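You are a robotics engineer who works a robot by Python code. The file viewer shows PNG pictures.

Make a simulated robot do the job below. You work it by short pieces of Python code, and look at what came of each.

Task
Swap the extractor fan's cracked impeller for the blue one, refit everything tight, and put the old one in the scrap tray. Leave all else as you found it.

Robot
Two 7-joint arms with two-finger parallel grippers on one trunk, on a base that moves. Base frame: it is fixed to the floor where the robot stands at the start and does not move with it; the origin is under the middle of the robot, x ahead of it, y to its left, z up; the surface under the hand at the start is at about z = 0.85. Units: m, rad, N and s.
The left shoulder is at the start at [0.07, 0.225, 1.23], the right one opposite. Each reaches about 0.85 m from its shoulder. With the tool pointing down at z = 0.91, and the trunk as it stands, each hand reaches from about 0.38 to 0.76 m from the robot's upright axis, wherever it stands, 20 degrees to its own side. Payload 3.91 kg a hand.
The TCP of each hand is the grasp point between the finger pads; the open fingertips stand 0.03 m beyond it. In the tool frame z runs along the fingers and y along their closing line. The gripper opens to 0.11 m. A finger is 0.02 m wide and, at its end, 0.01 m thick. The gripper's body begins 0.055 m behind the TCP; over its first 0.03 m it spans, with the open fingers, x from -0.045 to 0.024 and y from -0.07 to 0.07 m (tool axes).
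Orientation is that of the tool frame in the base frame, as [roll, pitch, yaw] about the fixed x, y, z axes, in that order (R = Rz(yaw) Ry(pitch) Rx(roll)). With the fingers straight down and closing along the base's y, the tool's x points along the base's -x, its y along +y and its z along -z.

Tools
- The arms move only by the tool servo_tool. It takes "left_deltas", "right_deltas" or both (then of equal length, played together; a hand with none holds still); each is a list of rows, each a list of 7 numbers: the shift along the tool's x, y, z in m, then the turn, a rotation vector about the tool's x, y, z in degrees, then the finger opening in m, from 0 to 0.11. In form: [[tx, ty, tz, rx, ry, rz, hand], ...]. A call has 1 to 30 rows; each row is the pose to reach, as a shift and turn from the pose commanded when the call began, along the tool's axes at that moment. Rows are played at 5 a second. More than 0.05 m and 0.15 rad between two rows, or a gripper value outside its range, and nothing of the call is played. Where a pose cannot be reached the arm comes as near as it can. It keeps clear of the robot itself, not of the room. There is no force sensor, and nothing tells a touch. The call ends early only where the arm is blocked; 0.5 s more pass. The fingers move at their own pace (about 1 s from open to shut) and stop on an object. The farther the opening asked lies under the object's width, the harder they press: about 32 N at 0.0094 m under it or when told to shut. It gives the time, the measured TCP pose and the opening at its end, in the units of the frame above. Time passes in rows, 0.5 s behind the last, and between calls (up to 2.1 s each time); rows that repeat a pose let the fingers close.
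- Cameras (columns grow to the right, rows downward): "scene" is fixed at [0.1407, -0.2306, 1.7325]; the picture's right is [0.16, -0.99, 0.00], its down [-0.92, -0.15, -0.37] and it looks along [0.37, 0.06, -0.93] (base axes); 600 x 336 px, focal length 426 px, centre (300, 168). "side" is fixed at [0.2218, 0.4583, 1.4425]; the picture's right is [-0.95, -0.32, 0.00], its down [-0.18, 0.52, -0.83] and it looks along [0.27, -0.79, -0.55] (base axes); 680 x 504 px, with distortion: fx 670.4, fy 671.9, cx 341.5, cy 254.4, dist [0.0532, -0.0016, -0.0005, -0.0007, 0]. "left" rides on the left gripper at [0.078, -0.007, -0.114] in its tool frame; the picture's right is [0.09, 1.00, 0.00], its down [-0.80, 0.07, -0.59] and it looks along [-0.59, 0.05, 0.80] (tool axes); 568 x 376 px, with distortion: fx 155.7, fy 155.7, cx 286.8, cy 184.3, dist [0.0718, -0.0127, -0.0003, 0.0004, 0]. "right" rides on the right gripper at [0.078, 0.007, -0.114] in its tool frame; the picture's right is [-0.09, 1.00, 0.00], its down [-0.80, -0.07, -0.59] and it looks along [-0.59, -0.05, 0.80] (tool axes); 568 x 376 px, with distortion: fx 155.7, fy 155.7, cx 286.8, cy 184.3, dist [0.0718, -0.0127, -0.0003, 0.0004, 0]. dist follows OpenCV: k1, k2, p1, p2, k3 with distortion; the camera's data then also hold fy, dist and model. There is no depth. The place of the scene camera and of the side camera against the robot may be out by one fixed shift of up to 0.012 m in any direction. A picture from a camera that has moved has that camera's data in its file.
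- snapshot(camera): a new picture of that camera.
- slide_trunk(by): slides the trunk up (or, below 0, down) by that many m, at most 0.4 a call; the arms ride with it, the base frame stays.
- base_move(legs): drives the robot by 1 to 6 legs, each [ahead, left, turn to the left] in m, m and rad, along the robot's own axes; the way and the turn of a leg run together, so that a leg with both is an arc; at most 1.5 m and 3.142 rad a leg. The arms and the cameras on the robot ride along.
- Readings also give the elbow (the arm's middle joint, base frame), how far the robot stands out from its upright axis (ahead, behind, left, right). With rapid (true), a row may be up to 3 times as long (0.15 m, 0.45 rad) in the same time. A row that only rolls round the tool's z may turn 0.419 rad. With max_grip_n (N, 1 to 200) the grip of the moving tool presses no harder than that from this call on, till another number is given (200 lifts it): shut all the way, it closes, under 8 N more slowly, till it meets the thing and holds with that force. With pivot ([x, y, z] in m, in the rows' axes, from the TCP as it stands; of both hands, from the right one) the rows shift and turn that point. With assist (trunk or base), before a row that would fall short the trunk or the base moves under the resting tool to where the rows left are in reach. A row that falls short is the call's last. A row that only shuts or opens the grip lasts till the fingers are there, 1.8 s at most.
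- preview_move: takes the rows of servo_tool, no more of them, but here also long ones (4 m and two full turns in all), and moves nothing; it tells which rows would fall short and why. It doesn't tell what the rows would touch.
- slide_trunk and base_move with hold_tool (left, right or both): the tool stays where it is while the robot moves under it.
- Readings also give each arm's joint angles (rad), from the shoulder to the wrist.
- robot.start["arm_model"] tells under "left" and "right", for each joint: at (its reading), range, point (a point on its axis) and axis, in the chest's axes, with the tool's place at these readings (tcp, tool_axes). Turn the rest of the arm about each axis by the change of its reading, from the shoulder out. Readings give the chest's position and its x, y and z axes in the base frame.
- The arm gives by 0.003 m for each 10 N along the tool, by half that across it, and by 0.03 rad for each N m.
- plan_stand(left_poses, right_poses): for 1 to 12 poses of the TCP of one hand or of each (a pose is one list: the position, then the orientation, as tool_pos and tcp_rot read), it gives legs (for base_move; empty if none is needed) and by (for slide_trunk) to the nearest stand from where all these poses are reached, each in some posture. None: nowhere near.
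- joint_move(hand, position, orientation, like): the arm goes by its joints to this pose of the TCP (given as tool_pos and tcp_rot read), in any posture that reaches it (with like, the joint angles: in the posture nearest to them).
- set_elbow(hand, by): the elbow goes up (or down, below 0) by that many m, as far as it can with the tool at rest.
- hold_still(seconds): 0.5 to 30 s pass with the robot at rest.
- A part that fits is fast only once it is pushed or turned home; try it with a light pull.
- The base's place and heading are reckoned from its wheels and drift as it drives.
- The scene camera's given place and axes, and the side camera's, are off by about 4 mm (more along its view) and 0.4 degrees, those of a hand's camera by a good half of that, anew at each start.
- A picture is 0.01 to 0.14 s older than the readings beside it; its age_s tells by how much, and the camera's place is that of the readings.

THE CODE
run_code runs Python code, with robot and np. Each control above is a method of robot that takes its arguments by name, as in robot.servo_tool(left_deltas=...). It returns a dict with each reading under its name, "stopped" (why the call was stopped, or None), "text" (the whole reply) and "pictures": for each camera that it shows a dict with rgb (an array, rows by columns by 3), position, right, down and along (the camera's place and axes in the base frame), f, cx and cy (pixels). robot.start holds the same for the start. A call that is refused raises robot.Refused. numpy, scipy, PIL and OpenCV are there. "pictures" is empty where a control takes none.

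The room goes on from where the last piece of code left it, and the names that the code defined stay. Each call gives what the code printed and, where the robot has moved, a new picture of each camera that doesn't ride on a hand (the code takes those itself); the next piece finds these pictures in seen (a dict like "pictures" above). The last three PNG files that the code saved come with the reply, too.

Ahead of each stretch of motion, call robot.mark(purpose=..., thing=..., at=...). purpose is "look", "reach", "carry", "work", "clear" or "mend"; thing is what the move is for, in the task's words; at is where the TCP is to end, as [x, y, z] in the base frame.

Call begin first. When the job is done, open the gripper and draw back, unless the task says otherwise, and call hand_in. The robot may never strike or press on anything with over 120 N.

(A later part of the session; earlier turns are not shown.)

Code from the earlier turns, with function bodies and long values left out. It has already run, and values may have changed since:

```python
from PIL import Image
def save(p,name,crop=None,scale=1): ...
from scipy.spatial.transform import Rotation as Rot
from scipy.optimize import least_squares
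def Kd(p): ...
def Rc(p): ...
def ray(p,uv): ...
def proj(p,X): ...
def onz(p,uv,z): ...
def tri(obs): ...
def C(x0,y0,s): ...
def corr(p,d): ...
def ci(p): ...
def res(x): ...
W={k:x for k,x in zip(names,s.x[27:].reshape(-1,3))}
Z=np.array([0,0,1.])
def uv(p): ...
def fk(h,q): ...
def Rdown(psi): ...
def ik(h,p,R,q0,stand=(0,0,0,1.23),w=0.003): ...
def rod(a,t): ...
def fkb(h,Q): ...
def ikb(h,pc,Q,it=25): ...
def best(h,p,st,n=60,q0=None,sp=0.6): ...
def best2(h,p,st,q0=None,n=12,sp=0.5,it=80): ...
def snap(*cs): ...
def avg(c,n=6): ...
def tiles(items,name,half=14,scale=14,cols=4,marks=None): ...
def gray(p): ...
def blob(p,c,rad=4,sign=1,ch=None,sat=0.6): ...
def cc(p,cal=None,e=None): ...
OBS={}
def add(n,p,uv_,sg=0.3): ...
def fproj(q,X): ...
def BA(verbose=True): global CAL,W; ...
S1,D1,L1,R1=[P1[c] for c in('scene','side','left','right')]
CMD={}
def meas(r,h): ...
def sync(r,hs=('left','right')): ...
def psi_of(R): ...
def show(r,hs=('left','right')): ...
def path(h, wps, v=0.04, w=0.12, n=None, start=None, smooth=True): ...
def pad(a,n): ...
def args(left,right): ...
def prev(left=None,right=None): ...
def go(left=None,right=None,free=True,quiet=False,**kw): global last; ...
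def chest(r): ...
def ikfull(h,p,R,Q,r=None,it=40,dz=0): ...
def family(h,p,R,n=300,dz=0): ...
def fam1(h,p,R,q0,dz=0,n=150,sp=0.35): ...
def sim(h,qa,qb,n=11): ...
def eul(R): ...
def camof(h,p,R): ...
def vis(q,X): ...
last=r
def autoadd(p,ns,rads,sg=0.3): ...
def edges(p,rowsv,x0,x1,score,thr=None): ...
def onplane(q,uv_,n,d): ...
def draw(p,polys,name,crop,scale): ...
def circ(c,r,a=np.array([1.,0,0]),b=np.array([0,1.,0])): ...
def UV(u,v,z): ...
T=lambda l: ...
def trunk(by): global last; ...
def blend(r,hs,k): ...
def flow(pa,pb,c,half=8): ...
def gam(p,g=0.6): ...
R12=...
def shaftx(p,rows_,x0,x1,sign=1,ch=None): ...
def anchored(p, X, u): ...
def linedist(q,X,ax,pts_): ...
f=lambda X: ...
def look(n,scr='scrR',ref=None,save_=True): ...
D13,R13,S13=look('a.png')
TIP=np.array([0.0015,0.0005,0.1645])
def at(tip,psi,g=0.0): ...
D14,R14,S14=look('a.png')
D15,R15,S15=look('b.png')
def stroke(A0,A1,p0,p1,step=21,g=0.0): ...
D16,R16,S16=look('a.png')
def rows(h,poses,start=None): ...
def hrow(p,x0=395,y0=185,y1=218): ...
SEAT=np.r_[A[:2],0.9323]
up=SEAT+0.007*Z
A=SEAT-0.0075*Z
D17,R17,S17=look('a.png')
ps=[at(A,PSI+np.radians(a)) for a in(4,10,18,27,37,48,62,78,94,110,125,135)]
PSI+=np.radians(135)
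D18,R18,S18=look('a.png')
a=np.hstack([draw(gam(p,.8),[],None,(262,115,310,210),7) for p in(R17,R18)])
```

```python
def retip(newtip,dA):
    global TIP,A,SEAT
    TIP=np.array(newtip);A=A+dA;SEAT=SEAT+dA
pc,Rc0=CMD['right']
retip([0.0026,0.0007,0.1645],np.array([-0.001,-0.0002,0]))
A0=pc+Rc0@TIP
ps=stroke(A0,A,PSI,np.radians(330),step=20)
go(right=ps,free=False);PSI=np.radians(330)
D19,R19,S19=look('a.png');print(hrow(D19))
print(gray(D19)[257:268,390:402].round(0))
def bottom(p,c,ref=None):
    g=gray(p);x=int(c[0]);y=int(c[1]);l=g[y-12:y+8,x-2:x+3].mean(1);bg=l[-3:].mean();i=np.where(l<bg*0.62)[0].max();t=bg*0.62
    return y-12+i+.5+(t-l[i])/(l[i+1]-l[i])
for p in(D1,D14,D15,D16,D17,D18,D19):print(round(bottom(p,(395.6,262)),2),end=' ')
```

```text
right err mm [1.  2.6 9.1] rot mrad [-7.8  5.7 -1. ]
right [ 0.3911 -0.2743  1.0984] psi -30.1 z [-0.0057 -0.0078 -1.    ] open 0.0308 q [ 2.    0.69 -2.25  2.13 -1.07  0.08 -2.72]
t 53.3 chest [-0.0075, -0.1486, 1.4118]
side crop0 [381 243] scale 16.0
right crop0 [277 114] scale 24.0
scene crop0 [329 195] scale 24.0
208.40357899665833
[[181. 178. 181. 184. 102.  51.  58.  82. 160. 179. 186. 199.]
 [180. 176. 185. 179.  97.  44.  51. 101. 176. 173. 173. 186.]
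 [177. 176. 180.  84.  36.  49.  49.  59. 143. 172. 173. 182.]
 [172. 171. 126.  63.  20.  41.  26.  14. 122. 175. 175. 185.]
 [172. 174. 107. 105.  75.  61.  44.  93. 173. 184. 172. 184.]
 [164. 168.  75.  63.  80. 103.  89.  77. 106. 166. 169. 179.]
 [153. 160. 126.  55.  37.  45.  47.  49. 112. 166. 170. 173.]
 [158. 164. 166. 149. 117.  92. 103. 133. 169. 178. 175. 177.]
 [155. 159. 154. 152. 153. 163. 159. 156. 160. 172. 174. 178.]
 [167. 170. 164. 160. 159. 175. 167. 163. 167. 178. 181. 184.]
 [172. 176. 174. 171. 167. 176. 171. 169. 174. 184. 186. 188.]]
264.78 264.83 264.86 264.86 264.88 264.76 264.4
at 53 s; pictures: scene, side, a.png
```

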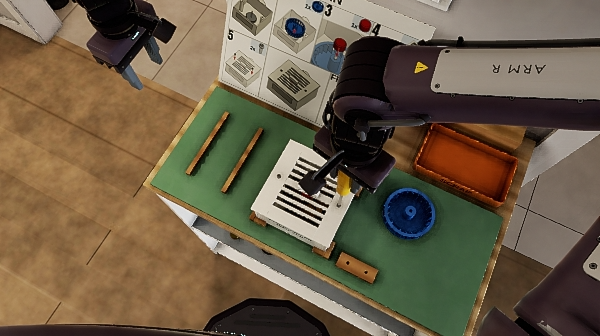

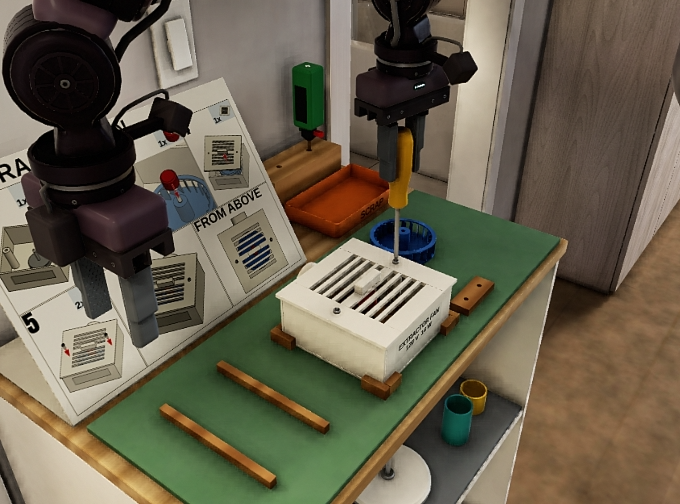

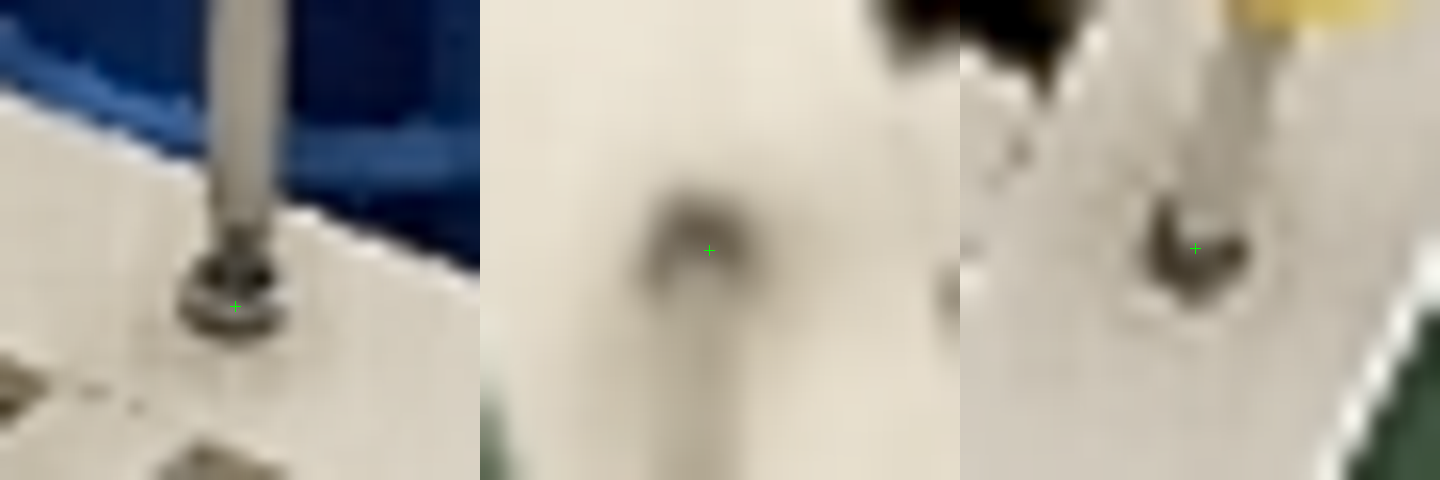

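```python
def roll(Ap,Aq,p0,p1,n=None):
    tot=abs(np.degrees(p1-p0));n=n or int(np.ceil(tot/23.7+0.3));sp=np.ones(n);ex=n-tot/23.7;sp[0]-=min(ex/2,0.6);sp[-1]-=min(ex/2,0.6)
    t=np.cumsum(sp)/sp.sum();return [at(Ap+(Aq-Ap)*a,p0+(p1-p0)*a) for a in t]
d2r=np.radians
SEAT=SEAT+0.0007*Z;turns=315/360
up=SEAT+0.007*Z
go(right=[at(SEAT,PSI),at(up,PSI)]+roll(up,up,PSI,d2r(60)),free=False,quiet=True);PSI=d2r(60)
hist=[avg('side',4)];print(turns,bottom(hist[-1],(395.6,262)))
def unscrew_cycle(press=0.004,pitch=0.0008,lo=60):
    global SEAT,turns
    a=SEAT-press*Z;SEAT=SEAT+0.75*pitch*Z;b=SEAT-press*Z;up=SEAT+0.007*Z
    ps=[at(a+0.003*Z,d2r(lo)),at(a,d2r(lo))]+roll(a,b,d2r(lo),d2r(lo+270))+[at(up,d2r(lo+270)),at(up+0.0005*Z,d2r(lo+270))]+roll(up+0.0005*Z,up+0.0005*Z,d2r(lo+270),d2r(lo))
    r=go(right=ps,free=False,quiet=True);turns+=0.75;return r
def strip(hs,c,name,n=8):
    c=np.round(c).astype(int);Image.fromarray(np.hstack([draw(gam(p,.8),[],None,(c[0]-8,c[1]-24,c[0]+8,c[1]+8),12) for p in hs[-n:]])).save(name)
for k in range(2):
    r=unscrew_cycle();hist.append(avg('side',4));print(turns,round(bottom(hist[-1],(395.6,262)),2),r['time_s'],r['stopped'],r['right_opening'])
    if r['stopped']:break
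strip([D1]+hist,(395.6,262),'a.png')
```

```text
0.875 264.32886958122253
1.625 264.2 62.6 None 0.0308
2.375 264.19 68.6 None 0.0308
at 69 s; pictures: scene, side, a.png
```

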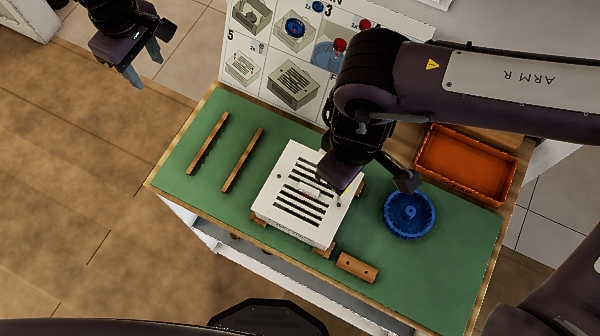

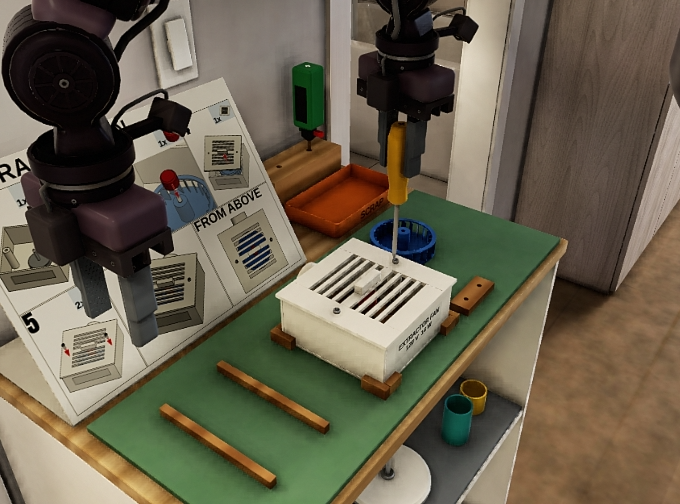

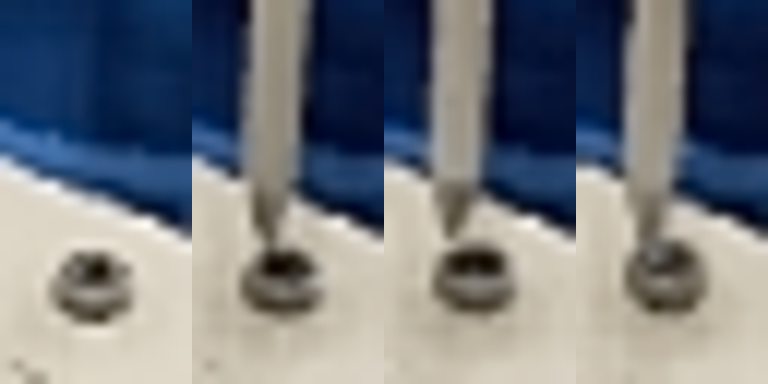

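```python
R20=avg('right',4);S20=avg('scene',3);D20=hist[-1]
def handle(p):
    im=p['f32'];s_=(im[:,:,0]-im[:,:,2])/(im[:,:,0]+25)
    l=s_[128:145,285:288].mean(1);t=(l[-3:].mean()+l[:4].mean())/2;i=np.where(l<t)[0].max();row=128+i+.5+(t-l[i])/(l[i+1]-l[i])
    xs=[]
    for y in range(int(row)+3,int(row)+9):
        l=s_[y,268:304];t=0.33;ii=np.where(l>t)[0];c=18
        a=c
        while l[a]>t and a>0:a-=1
        b=c
        while l[b]>t and b<35:b+=1
        xs.append(268.5+(a+(t-l[a])/(l[a+1]-l[a])+b-(t-l[b])/(l[b-1]-l[b]))/2)
    return np.array([np.median(xs),row])
for n,p in dict(R12=R12,R13=R13,R14=R14,R15=R15,R16=R16,R17=R17,R18=R18,R19=R19,R20=R20).items():print(n,handle(p).round(2))
show(last,['right']);pm,Rm=meas(last,'right');print('err',(pm-CMD['right'][0])*1000,Rot.from_matrix(Rm@CMD['right'][1].T).as_rotvec()*1000)
print(shaftx(R20,range(124,135),281,291).T)
D20,R20,S20=look('a.png')
```

```text
R12 [286.87 135.94]
R13 [286.63 136.05]
R14 [286.06 136.02]
R15 [286.51 135.52]
R16 [285.11 136.29]
R17 [286.16 136.09]
R18 [285.32 135.89]
R19 [285.01 137.18]
R20 [286.6  137.54]
right [ 0.3905 -0.2728  1.106 ] psi 60.4 z [ 0.0019  0.0001 -1.    ] open 0.0308 q [ 1.8   0.78 -1.99  2.13 -1.27 -0.    1.95]
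t 68.6 chest [-0.0044, -0.15, 1.4132]
err [ 0.3632  0.2783 -0.2   ] [ 0.0757 -1.879   6.3943]
[[124.5    125.5    126.5    127.5    128.5    129.5    130.5    131.5    132.5    133.5    134.5   ]
 [286.1007 286.4358 286.5388 286.3559 286.3147 286.2965 286.3419 286.2335 284.9278 283.4261 283.068 ]]
side crop0 [381 243] scale 16.0
right crop0 [276 112] scale 24.0
scene crop0 [329 195] scale 24.0
at 69 s; pictures: a.png
```

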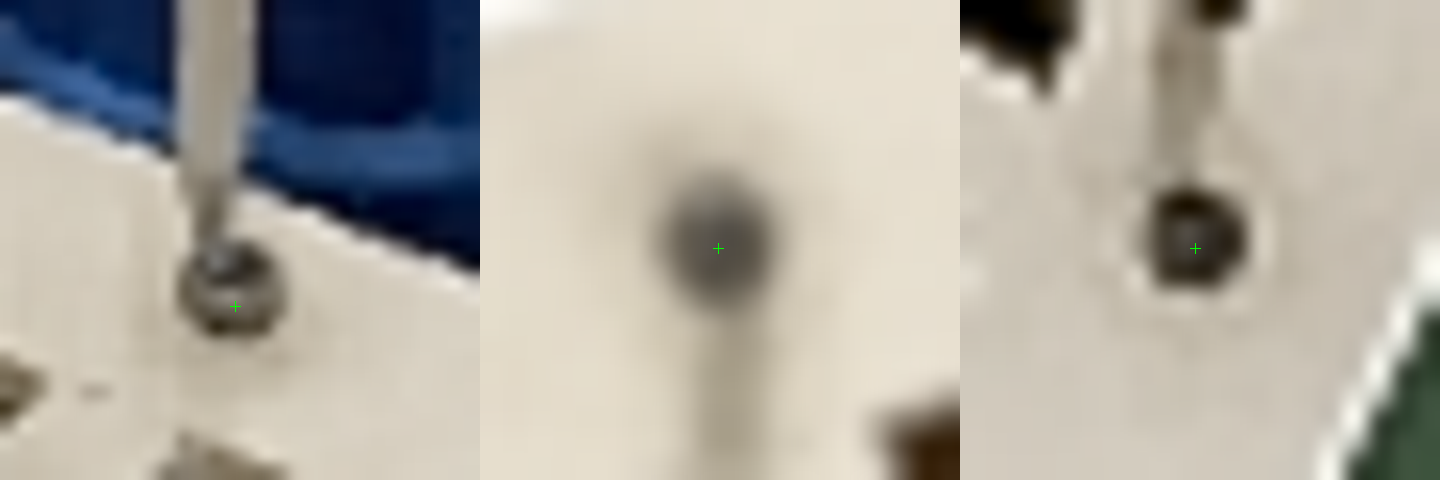

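```python
def tipfit(Dn,tipD,Rn,usR,Sn,Wp,rowsR=range(126,132),rowsS=None,colsS=None):
    sR=shaftx(Rn,rowsR,281,292)[:,::-1]
    qR_=anchored(Rn,Wp,usR);qD=cc(Dn);qS=cc(Sn)
    sS=shaftx(Sn,rowsS,*colsS)[:,::-1] if rowsS else None
    f=lambda X:np.r_[(fproj(qD,X)-tipD)/[0.2,0.4],linedist(qR_,X,Z,sR)/0.5,linedist(qS,X,Z,sS)/0.6 if rowsS else []]
    s_=least_squares(f,Wp+0.005*Z,x_scale=1e-3);X=s_.x;pm,Rm=meas(last,'right')
    print(s_.fun.round(1),X,'rel mm',((X-Wp)*1000).round(2));print('in tool (meas)',Rm.T@(X-pm),'(cmd)',CMD['right'][1].T@(X-CMD['right'][0]),'tip px',fproj(qR_,X))
    return X
Wp=W['scrR']+0.0019*Z
X=tipfit(D20,[394.1,258.9],R20,[285.9,122.25],S20,Wp,rowsS=range(197,202),colsS=(334,343))
print(hrow(D20),hrow(D13))
a=np.hstack([draw(gam(p,.7),[],None,(262,115,310,210),9) for p in(R13,R17,R19,R20)]);Image.fromarray(a).save('a.png')
a=np.hstack([draw(gam(p,.7),[],None,(380,110,425,272),6) for p in(D13,D16,D19,D20)]);Image.fromarray(a).save('b.png')
```

```text
[-0.2 -0.  -0.3  0.1  0.2  0.3  0.1  0.3 -0.9 -0.3  0.1  0.2  0.3] [ 0.3909 -0.271   0.9408] rel mm [1.55 3.86 5.56]
in tool (meas) [-0.0016  0.0008  0.1652] (cmd) [-0.0021  0.0004  0.1654] tip px [286.4344 125.646 ]
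204.53333316370845 205.5108108483255
at 69 s; pictures: a.png, b.png
```

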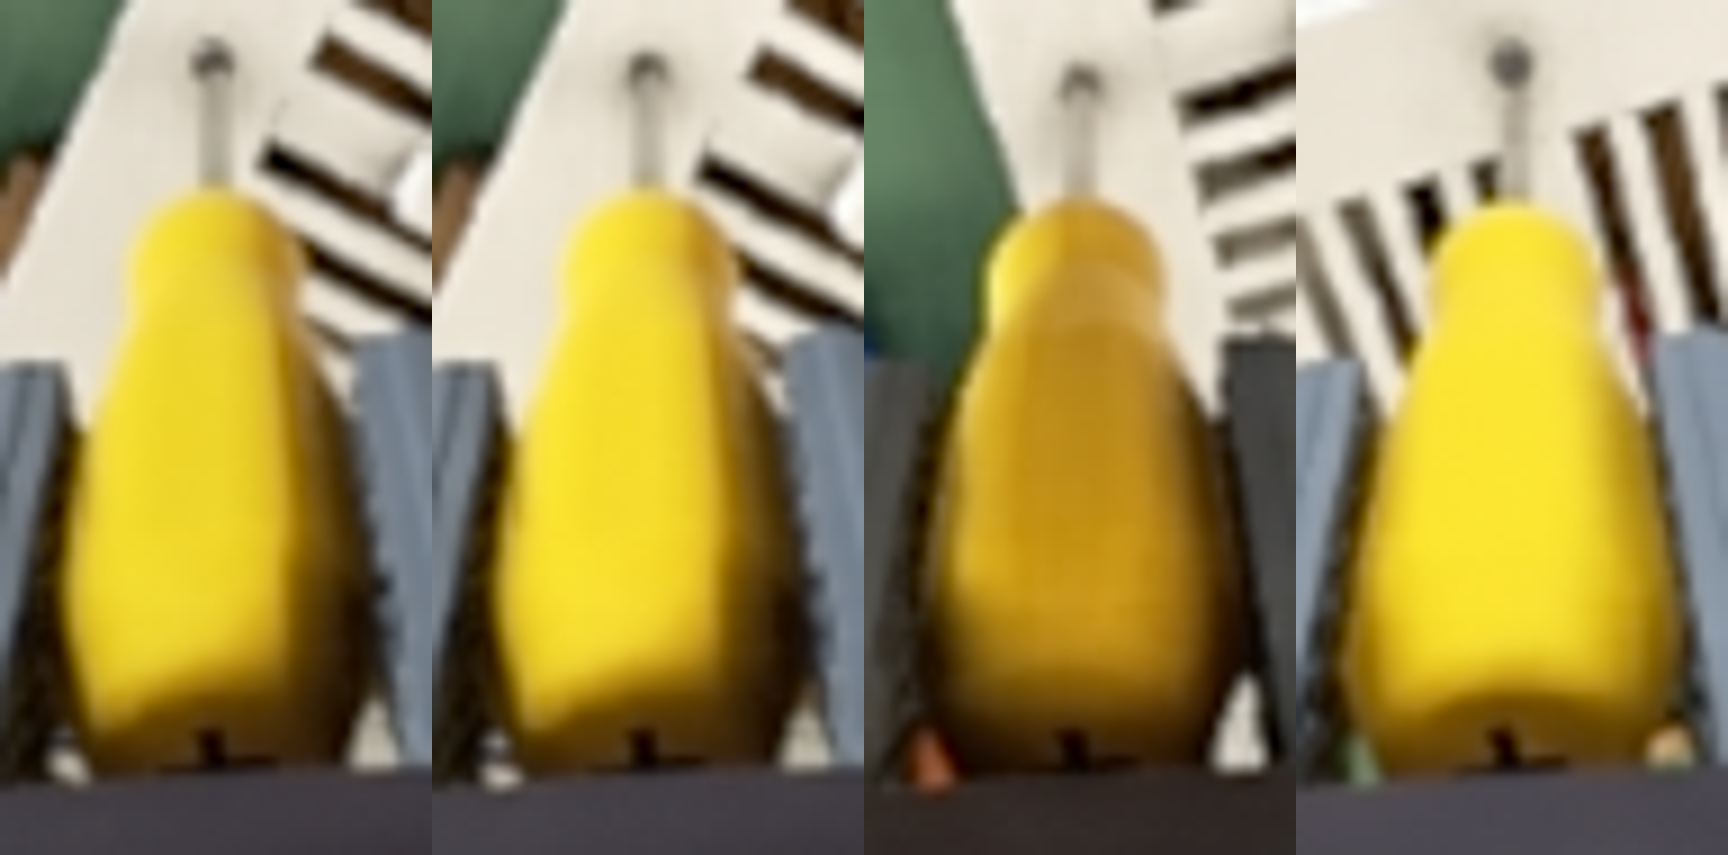

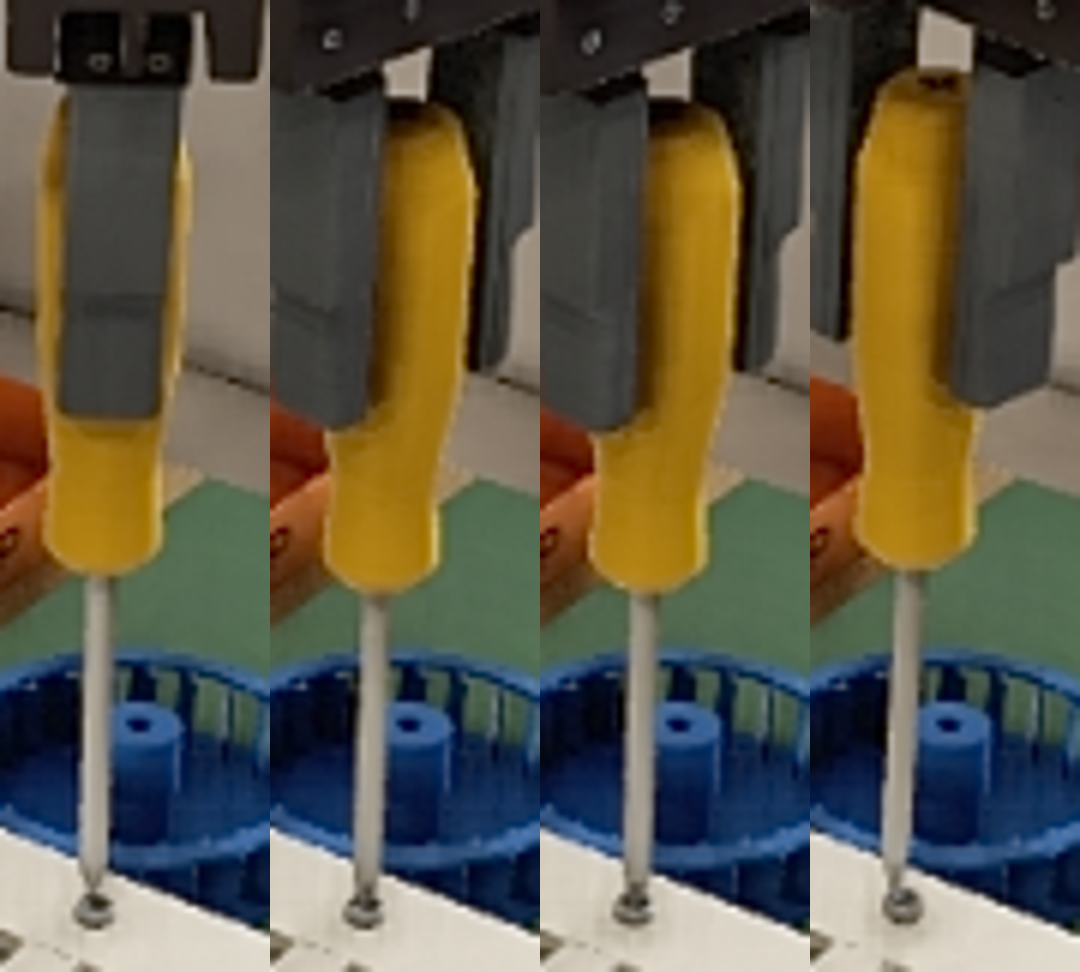

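```python
TIP=np.array([-0.002,0.0004,0.165]);SEAT=np.r_[W['scrR'][:2]+[0,0.0003],SEAT[2]-0.0005];print(SEAT)
HR=[]
def wide(p,c):
    # row of the head's widest part, from its dark flanks
    g=gray(p);x=int(c[0]);y=int(c[1]);sub=g[y-14:y+6][:,[x-3,x+3]];return sub.round(0).T
def cyc(n,c):
    global TIP
    for k in range(n):
        r=unscrew_cycle();hist.append(avg('side',4));HR.append(avg('right',3));h=handle(HR[-1])
        print(turns,r['time_s'],r['stopped'],r['right_opening'],'handle',h.round(2),'q',np.round(r['right_joint angles'],2))
        if r['stopped'] or abs(h[1]-HREF)>0.5:break
    strip(hist,c,'a.png');Image.fromarray(np.hstack([draw(gam(p,.8),[],None,(276,112,296,140),10) for p in HR[-6:]])).save('b.png')
HREF=137.54
cyc(2,(395.6,262))
```

```text
[ 0.3893 -0.2746  0.9337]
3.125 74.7 None 0.0308 handle [285.73 137.83] q [ 1.83  0.79 -2.01  2.15 -1.26  0.01  1.95]
3.875 80.8 None 0.0308 handle [285.8  137.82] q [ 1.79  0.8  -1.98  2.14 -1.28 -0.01  1.94]
at 81 s; pictures: scene, side, a.png, b.png
```

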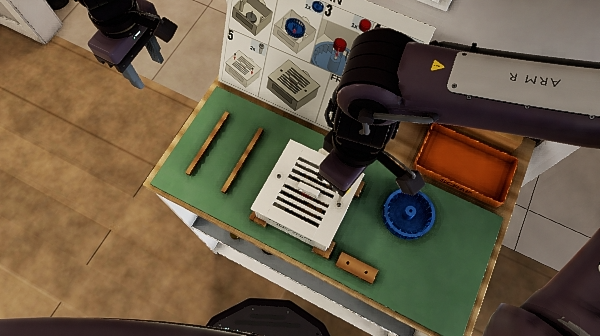

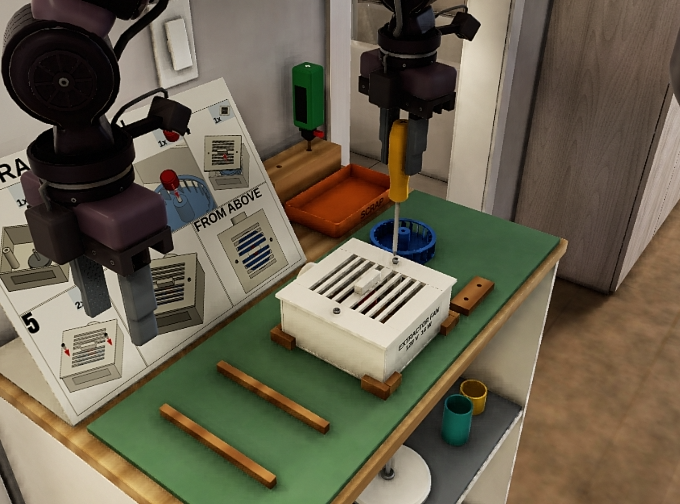

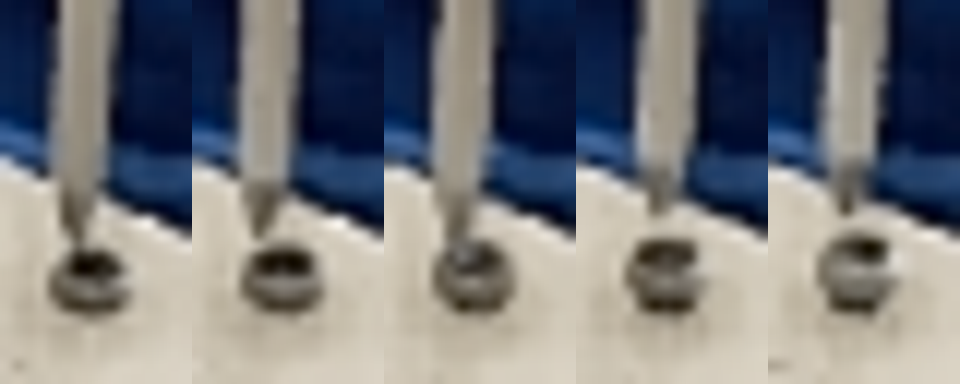

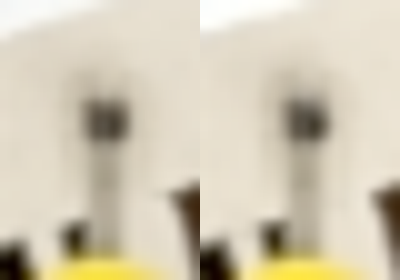

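```python
TIP=np.array([-0.0025,0.0004,0.165]);SEAT[0]-=0.0005;HREF=137.8
cyc(3,(395.6,262))
```

```text
4.625 86.9 None 0.0308 handle [286.17 138.14] q [ 1.81  0.8  -1.99  2.15 -1.27 -0.    1.95]
5.375 93.0 None 0.0308 handle [286.05 138.18] q [ 1.85  0.79 -2.02  2.15 -1.25  0.02  1.96]
6.125 99.0 None 0.0308 handle [287.68 138.04] q [ 1.82  0.8  -1.99  2.16 -1.28  0.01  1.95]
at 99 s; pictures: scene, side, a.png, b.png
```

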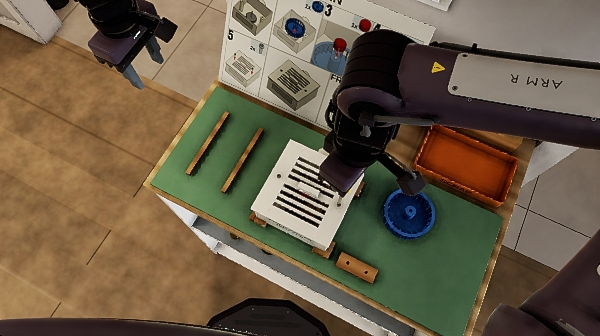

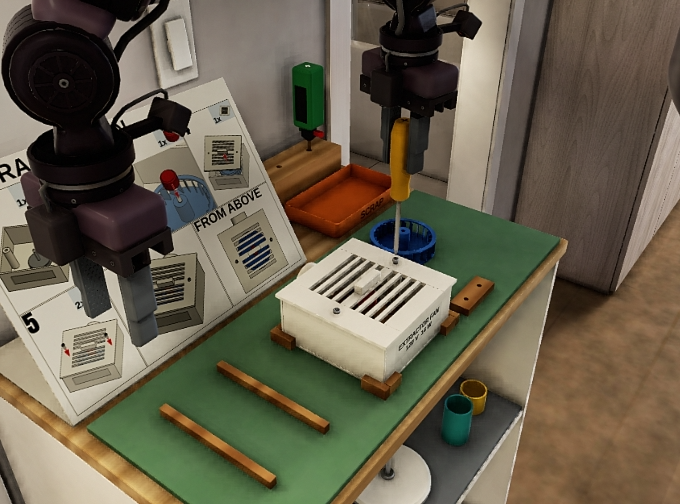

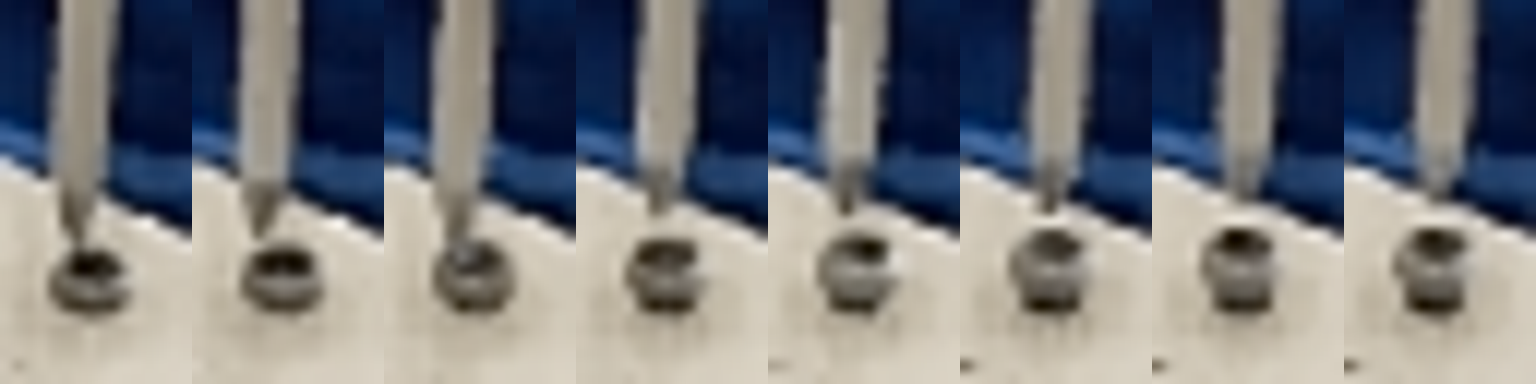

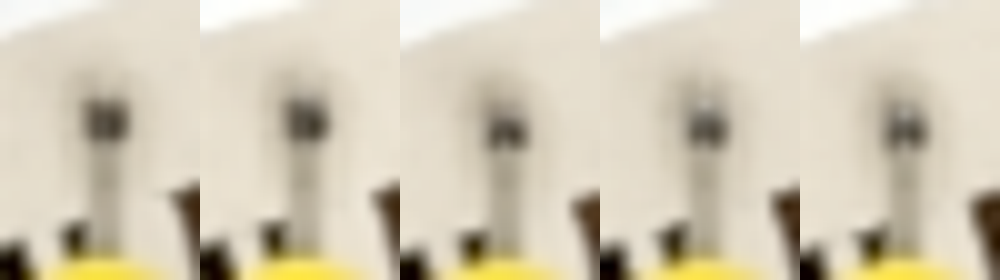

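```python
def headtop(p,c,y0,y1):
    g=gray(p);x=int(c[0]);l=g[y0:y1,x-2:x+3].min(1);return l.round(0)
for p in [D1]+hist:print(headtop(p,(395.6,262),254,267))
Image.fromarray(np.hstack([draw(gam(p,.8),[(circ(W['scrR']+[0,0,dz+0.0018],0.0042),(0,255,0))],None,(388,250,404,270),20) for p,dz in((D1,0),(hist[4],0.0031),(hist[5],0.0036),(hist[6],0.0036),(hist[7],0.0036))])).save('a.png')
histR=hist
```

```text
[ 60. 192. 201. 201. 206.  67.   7.  45.  94.  51.  39. 187. 185.]
[ 43.  59.  61.  64.  83.  22.   5.  56.  57.  34. 101. 151. 159.]
[ 30.  64.  62.  84.  92.   9.  16.  87.  55.  40. 119. 146. 156.]
[ 53.  81.  70.  81.  64.  25.  34.  79.  60.  26. 121. 153. 162.]
[ 47.  88. 159. 153.  35.  26.  66.  67.  60.  19. 100. 147. 158.]
[ 18.  56. 165. 101.   8.  30. 109.  86.  63.  26. 106. 151. 163.]
[ 18.  67. 183.  50.  31.  47.  93.  75.  56.  11.  95. 138. 156.]
[ 19. 152. 192.  18.  15.  67.  98.  81.  58.  20. 105. 142. 159.]
[ 18. 158. 195.  21.  21.  50.  92.  76.  51.   9.  89. 144. 158.]
at 99 s; pictures: a.png
```

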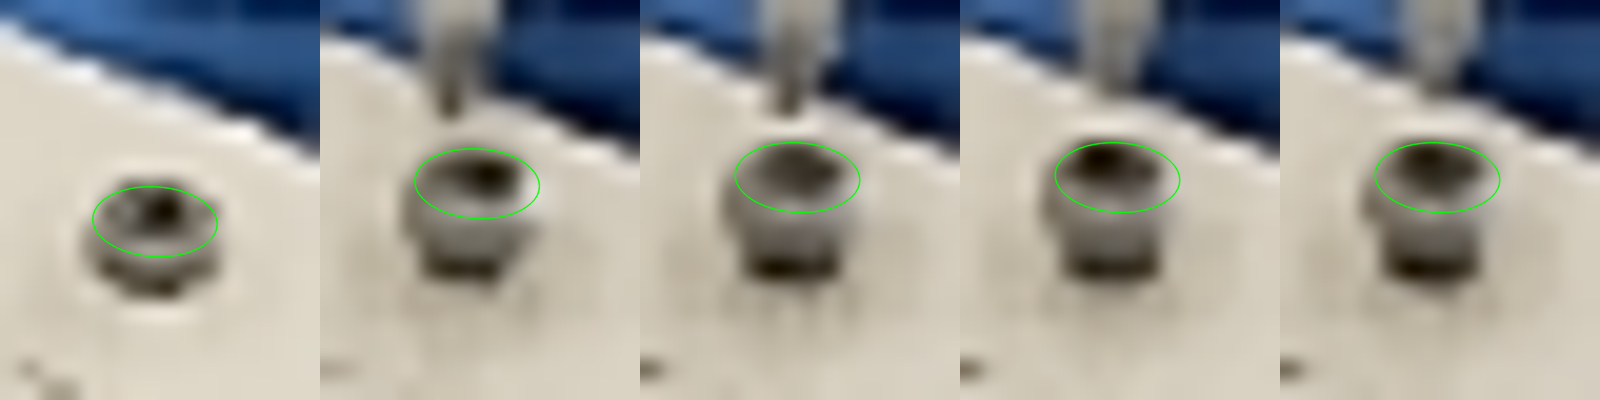

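```python
SEATR_out=SEAT.copy();offR=SEAT[:2]-W['scrR'][:2];print(offR)
p0,R0=CMD['right'];tip0=p0+R0@TIP
tL=W['scrL']+np.r_[offR,0.014]
wp=[(at(tip0+0.018*Z,d2r(60))[0],None,None),(at(np.r_[(tip0[:2]+tL[:2])/2,0.966],d2r(45))[0],Rdown(d2r(45)),None),(at(tL+0.012*Z,d2r(30))[0],Rdown(d2r(30)),None),(at(tL,d2r(30))[0],None,None)]
pr=path('right',wp,v=0.02);x=prev(right=pr);print(len(pr))
if 'every row' in x['text']:
    robot.mark(purpose='carry',thing='screwdriver to the left grille screw',at=[float(a) for a in pr[-1][0]])
    go(right=pr,free=False);PSI=d2r(30);print(last['right joints allow a turn about the tool\'s z of'])
    D21,R21,S21=look('a.png','scrL');print(handle(R21))
```

```text
[-0.0005  0.0003]
every row is in reach
10
right err mm [ 0.2  0.3 -0.8] rot mrad [-2.7 -0.4  7. ]
right [ 0.4275 -0.1499  1.1119] psi 30.4 z [ 0.0004 -0.0027 -1.    ] open 0.0308 q [ 1.81  0.34 -1.95  1.81 -1.23  0.14  2.6 ]
t 101.5 chest [-0.0041, -0.1503, 1.4113]
[0.349, -5.934]
side crop0 [322 292] scale 16.0
right crop0 [276 114] scale 24.0
scene crop0 [269 166] scale 24.0
[287.0357 138.2408]
at 101 s; pictures: scene, side, a.png
```

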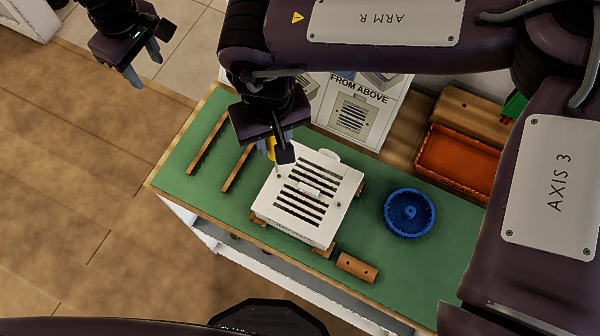

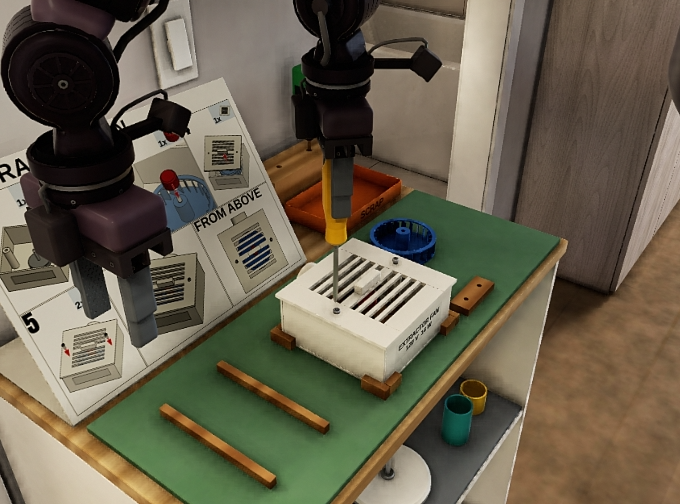

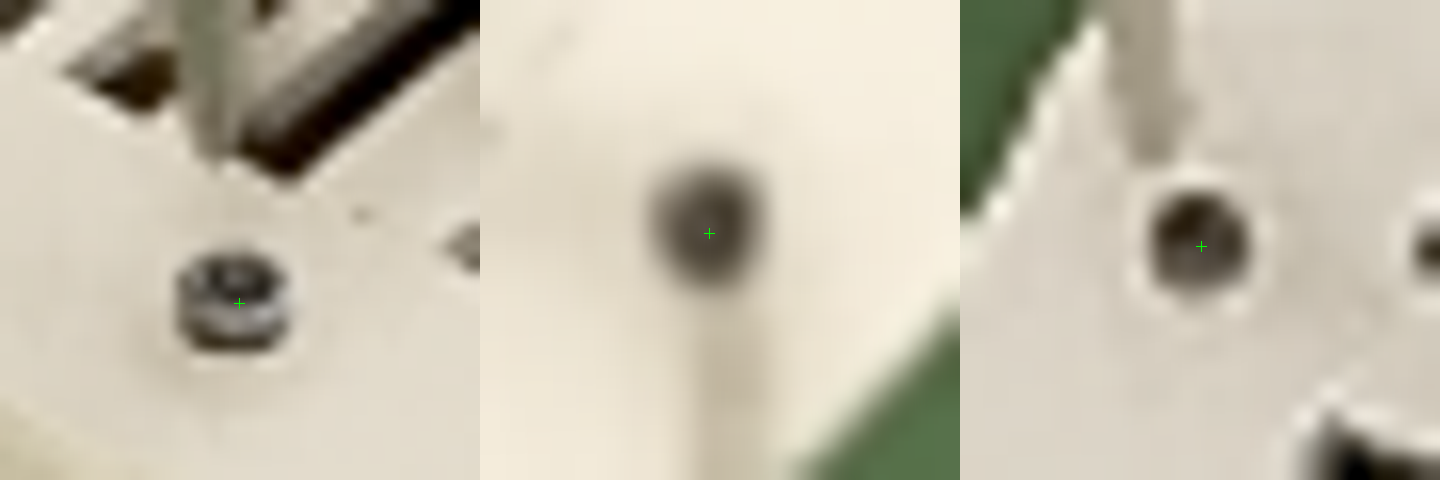

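```python
uD=blob(D21,OBS['scrL'][0][1],5);uS=blob(S21,OBS['scrL'][1][1],3.3);uR=blob(R21,[285.5,123.3],3.4)
print(uD-OBS['scrL'][0][1],uS-OBS['scrL'][1][1],uR)
for n,c in dict(BL=(280,295),FL=(386,346),FR=(453,280),slots=(380,310)).items():print(n,flow(D1,D21,c))
WL=tri([(cc(D21),uD),(cc(S21),uS)])[0];print(WL,WL-W['scrL'])
X=tipfit(D21,[322+217/16,292+168/16],R21,uR-[0,0.1],S21,WL,rowsR=range(128,134),rowsS=range(166,171),colsS=(273,282))
```

```text
[-0.568  0.008] [-0.1459 -0.1897] [285.547  123.5717]
BL (array([-0.25,  0.1 ], dtype=float32), 0.995)
FL (array([-0.17, -0.15], dtype=float32), 0.982)
FR (array([-0.16,  0.09], dtype=float32), 0.994)
slots (array([-0.38,  0.19], dtype=float32), 0.988)
[ 0.4304 -0.1486  0.9337] [ 0.0006  0.0003 -0.    ]
[ 0.  -0.   3.9  3.8  4.   0.9 -6.3 -5.9 -2.9 -1.7  1.6  1.3  2.1] [ 0.4297 -0.1436  0.9506] rel mm [-0.64  4.99 16.98]
in tool (meas) [-0.0053  0.0047  0.1613] (cmd) [-0.0053  0.0045  0.1621] tip px [288.2585 127.3026]
at 101 s; pictures: none, as the robot has not moved
```

```python
def tipfit2(Wp,Dn=None,tipD=None,Rn=None,usR=None,ptsR=None,Sn=None,ptsS=None,tipS=None,uD=None,uS=None):
    qR_=anchored(Rn,Wp,usR) if Rn else None;qD=anchored(Dn,Wp,uD) if uD is not None else cc(Dn);qS=(anchored(Sn,Wp,uS) if uS is not None else cc(Sn)) if Sn else None
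    def f(X):
        r=[(fproj(qD,X)-tipD)/[0.2,0.4]]
        if Rn:r.append(linedist(qR_,X,Z,np.array(ptsR))/0.2)
        if ptsS is not None:r.append(linedist(qS,X,Z,np.array(ptsS))/0.25)
        if tipS is not None:r.append((fproj(qS,X)-tipS)/0.5)
        return np.concatenate(r)
    s_=least_squares(f,Wp+0.005*Z,x_scale=1e-3);X=s_.x;pm,Rm=meas(last,'right')
    print(s_.fun.round(1),X,'rel mm',((X-Wp)*1000).round(2));print('in tool (meas)',Rm.T@(X-pm),'(cmd)',CMD['right'][1].T@(X-CMD['right'][0]),'tip px',fproj(qR_,X) if Rn else '')
    return X
print(shaftx(R21,range(127,131),282,291).T,shaftx(S21,range(168,172),274,281).T)
X=tipfit2(WL,D21,[335.55,302.5],R21,[285.55,123.45],[[286.35,129]],S21,[[276.7,168.5]],[277.1,172.9])
```

```text
[[127.5    128.5    129.5    130.5   ]
 [286.2978 286.3516 286.392  286.4602]] [[168.5    169.5    170.5    171.5   ]
 [276.5468 276.5165 277.2266 277.0798]]
[-0.2 -0.1  1.2 -1.3  0.9  0.2] [ 0.4307 -0.1463  0.9484] rel mm [ 0.37  2.3  14.79]
in tool (meas) [-0.0048  0.0019  0.1634] (cmd) [-0.0049  0.0017  0.1643] tip px [286.6048 126.7476]
at 101 s; pictures: none, as the robot has not moved
```

```python
TIP=np.array([-0.0036,0.0008,0.1648]);p0,R0=CMD['right'];t0=p0+R0@TIP
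SEAT=np.r_[(t0-(X-WL))[:2],0.9322];print(SEAT,SEAT[:2]-WL[:2])
robot.mark(purpose='work',thing='unscrew the left grille screw',at=[float(a) for a in at(SEAT,PSI)[0]])
go(right=[at(SEAT+dz*Z,PSI) for dz in(0.009,0.004,0.0,-0.004,-0.0075)],free=False)
D22,R22,S22=look('a.png',WL);print(handle(R22))
```

```text
[ 0.4297 -0.15    0.9322] [-0.0007 -0.0014]
right err mm [-0.4  1.3  8.6] rot mrad [-7.4 -4.3  1. ]
right [ 0.4266 -0.1512  1.0981] psi 30.1 z [ 0.0043 -0.0074 -1.    ] open 0.0308 q [ 1.77  0.33 -1.97  1.79 -1.21  0.11  2.6 ]
t 102.6 chest [-0.0064, -0.1499, 1.4127]
side crop0 [321 292] scale 16.0
right crop0 [277 118] scale 24.0
scene crop0 [269 166] scale 24.0
[287.0752 138.3838]
at 103 s; pictures: scene, side, a.png
```

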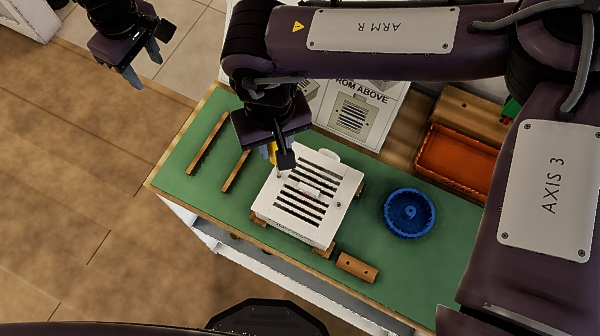

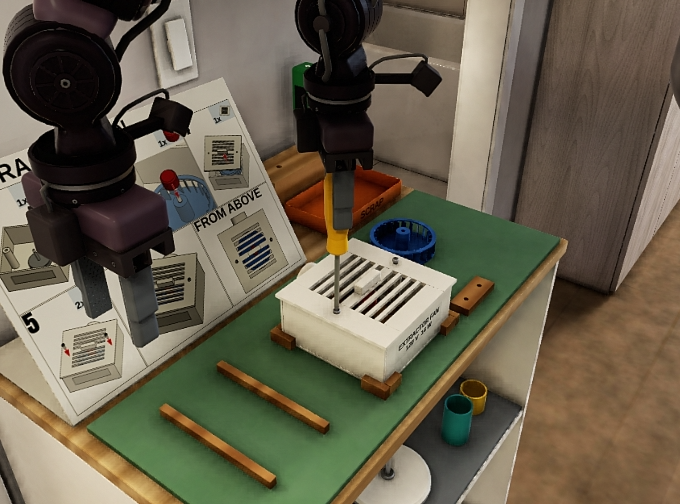

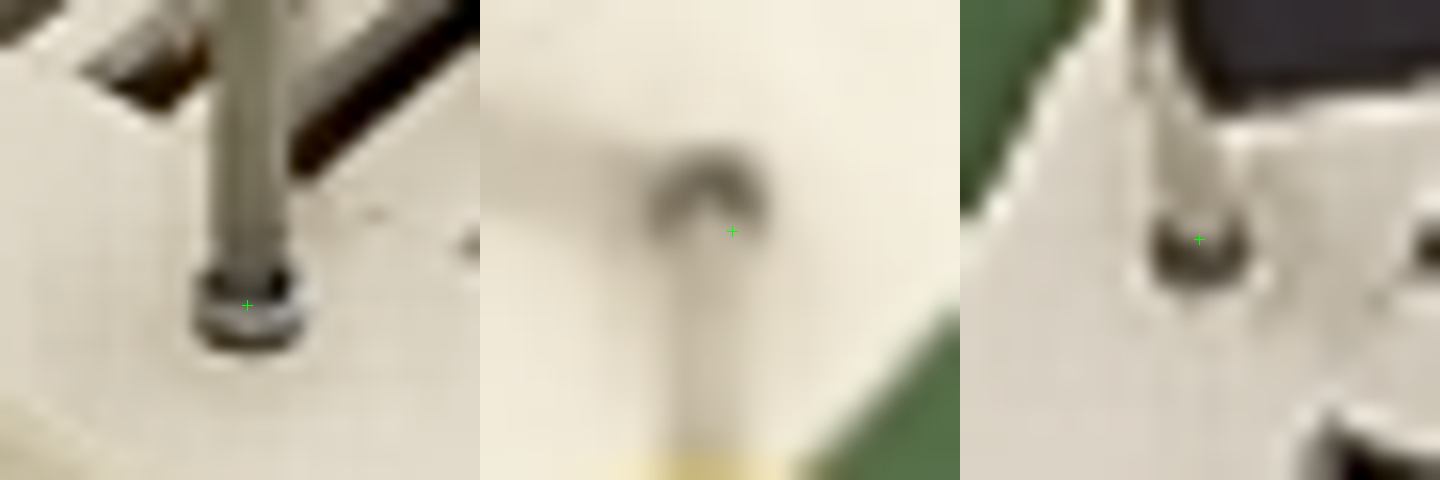

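```python
A=SEAT-0.0075*Z
ps=[at(A,PSI+d2r(a)) for a in(4,10,18,27,37,48,62,78,96,116,136)]
SEAT=SEAT+0.0007*Z
ps+=roll(A,SEAT-0.0045*Z,PSI+d2r(136),d2r(345),n=9)
go(right=ps,free=False);PSI=d2r(345);turns=0.875
up=SEAT+0.007*Z
go(right=[at(SEAT+0.002*Z,PSI),at(up,PSI)]+roll(up,up,PSI,d2r(75)),free=False);PSI=d2r(75)
hist=[D21,avg('side',4)];HR=[avg('right',3)];print(handle(HR[-1]))
strip(hist,(336.5,311),'b.png');look('a.png',WL);
```

```text
right err mm [0.8 1.3 4.3] rot mrad [-10.5   1.8  -0.8]
right [ 0.4268 -0.1485  1.0975] psi -15.0 z [-0.0018 -0.0105 -0.9999] open 0.0303 q [ 2.05  0.16 -2.31  1.84 -0.84  0.3  -2.72]
t 107.1 chest [-0.0056, -0.1493, 1.4116]
right err mm [-0.2  0.3 -0.8] rot mrad [-5.2 -0.3  5.6]
right [ 0.4293 -0.1534  1.1039] psi 75.3 z [ 0.0003 -0.0052 -1.    ] open 0.0303 q [ 1.76  0.35 -1.94  1.79 -1.24  0.11  1.79]
t 110.5 chest [-0.005, -0.1498, 1.415]
[286.4778 138.8548]
side crop0 [321 292] scale 16.0
right crop0 [277 117] scale 24.0
scene crop0 [269 166] scale 24.0
at 110 s; pictures: scene, side, b.png, a.png
```

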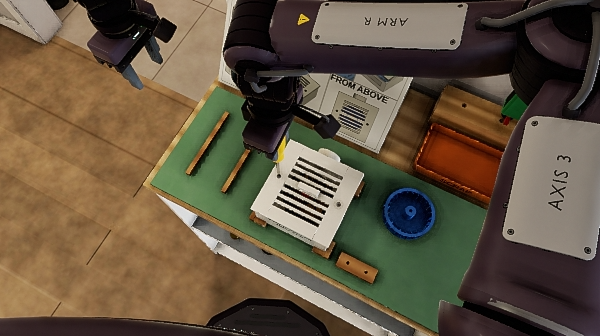

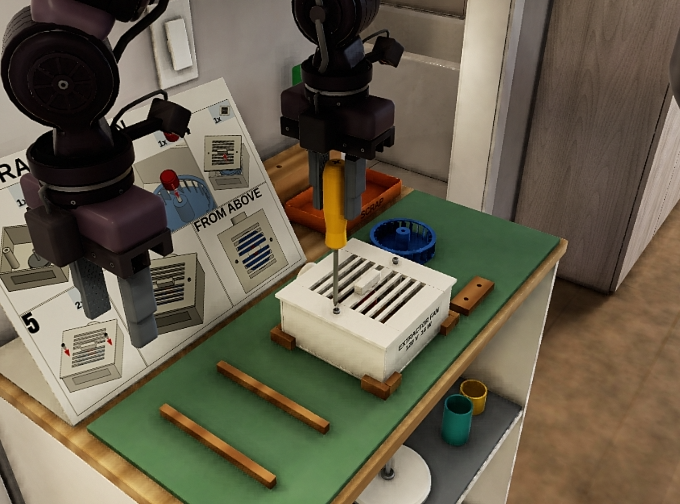

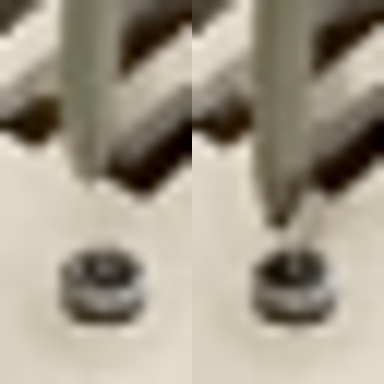

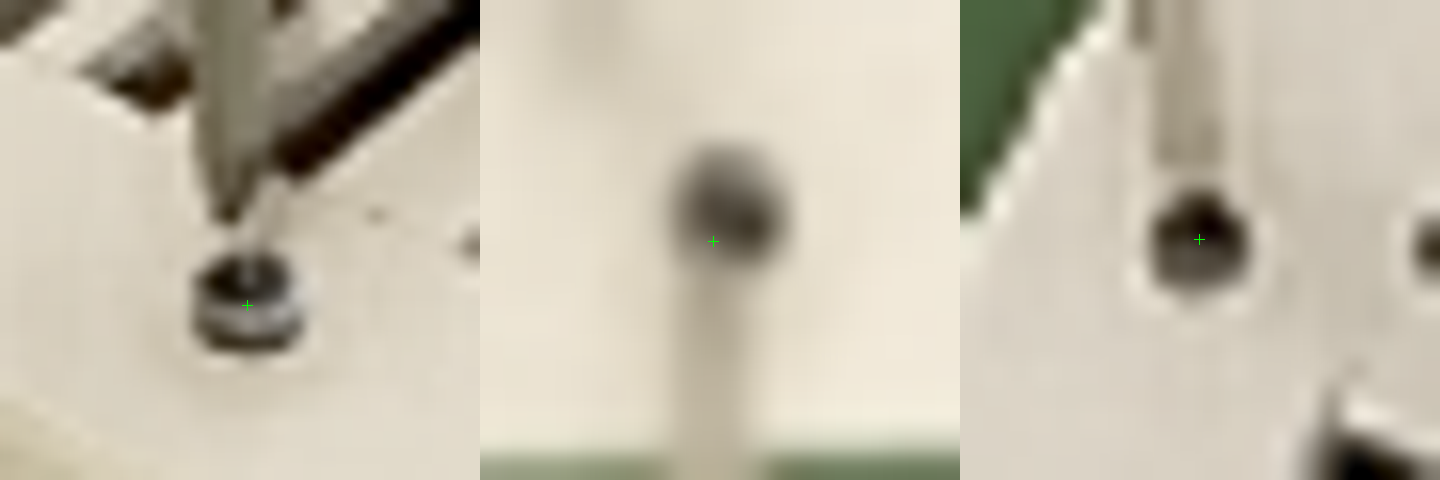

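```python
R23=avg('right',5);D23=hist[-1]
print(gray(D21)[305:317,330:343].round(0));print(gray(D23)[305:317,330:343].round(0))
print(bottom(D21,(336.5,311)),bottom(D23,(336.5,311)))
a=np.hstack([draw(gam(p,.6),[],None,(262,115,310,210),9) for p in(R13,R20,R22,R23)]);Image.fromarray(a).save('a.png')
Image.fromarray(np.hstack([draw(gam(p,.8),[],None,(329,303,345,319),24) for p in (D1,D21,D23)])).save('b.png')
```

```text
[[198. 196. 191. 188. 182. 183. 175. 177. 177. 186. 189. 187. 191.]
 [197. 197. 195. 189. 186. 184. 181. 184. 188. 189. 193. 190. 190.]
 [197. 196. 197. 195. 185. 157. 148. 144. 183. 196. 196. 192. 192.]
 [194. 193. 198. 170. 101.  52.  66.  56.  78. 160. 200. 192. 192.]
 [191. 192. 188.  88.  95.  26.  70.  52.  28.  92. 198. 198. 198.]
 [190. 192. 186.  89.  64.  55.  27.  31.  35. 140. 197. 199. 196.]
 [186. 185. 175.  93.  93. 110. 106. 107. 149. 138. 177. 197. 198.]
 [181. 180. 175.  86.  51.  80. 115. 101.  91.  85. 183. 197. 194.]
 [181. 177. 182. 146.  53.  30.  38.  40.  47. 141. 204. 198. 197.]
 [183. 177. 173. 174. 188. 176. 173. 167. 197. 204. 197. 198. 200.]
 [189. 183. 178. 174. 179. 181. 184. 188. 190. 193. 192. 198. 202.]
 [193. 189. 186. 181. 183. 184. 188. 190. 192. 197. 201. 204. 207.]]
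[[190. 191. 193. 191.  83.  32. 126. 139. 134. 157. 165. 177. 184.]
 [192. 191. 189. 183. 169. 136. 160. 133. 140. 164. 175. 178. 183.]
 [192. 188. 189. 189. 180. 134. 126. 106. 154. 180. 189. 186. 186.]
 [192. 184. 190. 167.  84.  31.  64.  38.  75. 168. 191. 186. 187.]
 [192. 192. 184.  78.  10.  11.  59.  29.  45. 149. 200. 192. 193.]
 [191. 192. 184.  93.  36.  15.  24.  41.  74. 170. 193. 193. 193.]
 [186. 186. 175.  91.  93.  99. 107. 102. 144. 134. 176. 190. 194.]
 [181. 181. 173.  75.  53.  78. 113.  97.  87.  87. 186. 190. 190.]
 [181. 180. 186. 136.  46.  30.  35.  40.  45. 139. 198. 193. 193.]
 [183. 180. 178. 183. 189. 173. 141. 155. 188. 197. 192. 193. 196.]
 [189. 185. 180. 177. 179. 178. 180. 182. 185. 186. 184. 191. 196.]
 [193. 191. 187. 182. 183. 182. 183. 184. 188. 192. 194. 200. 203.]]
314.0657340288162 314.1066820025444
at 110 s; pictures: a.png, b.png
```

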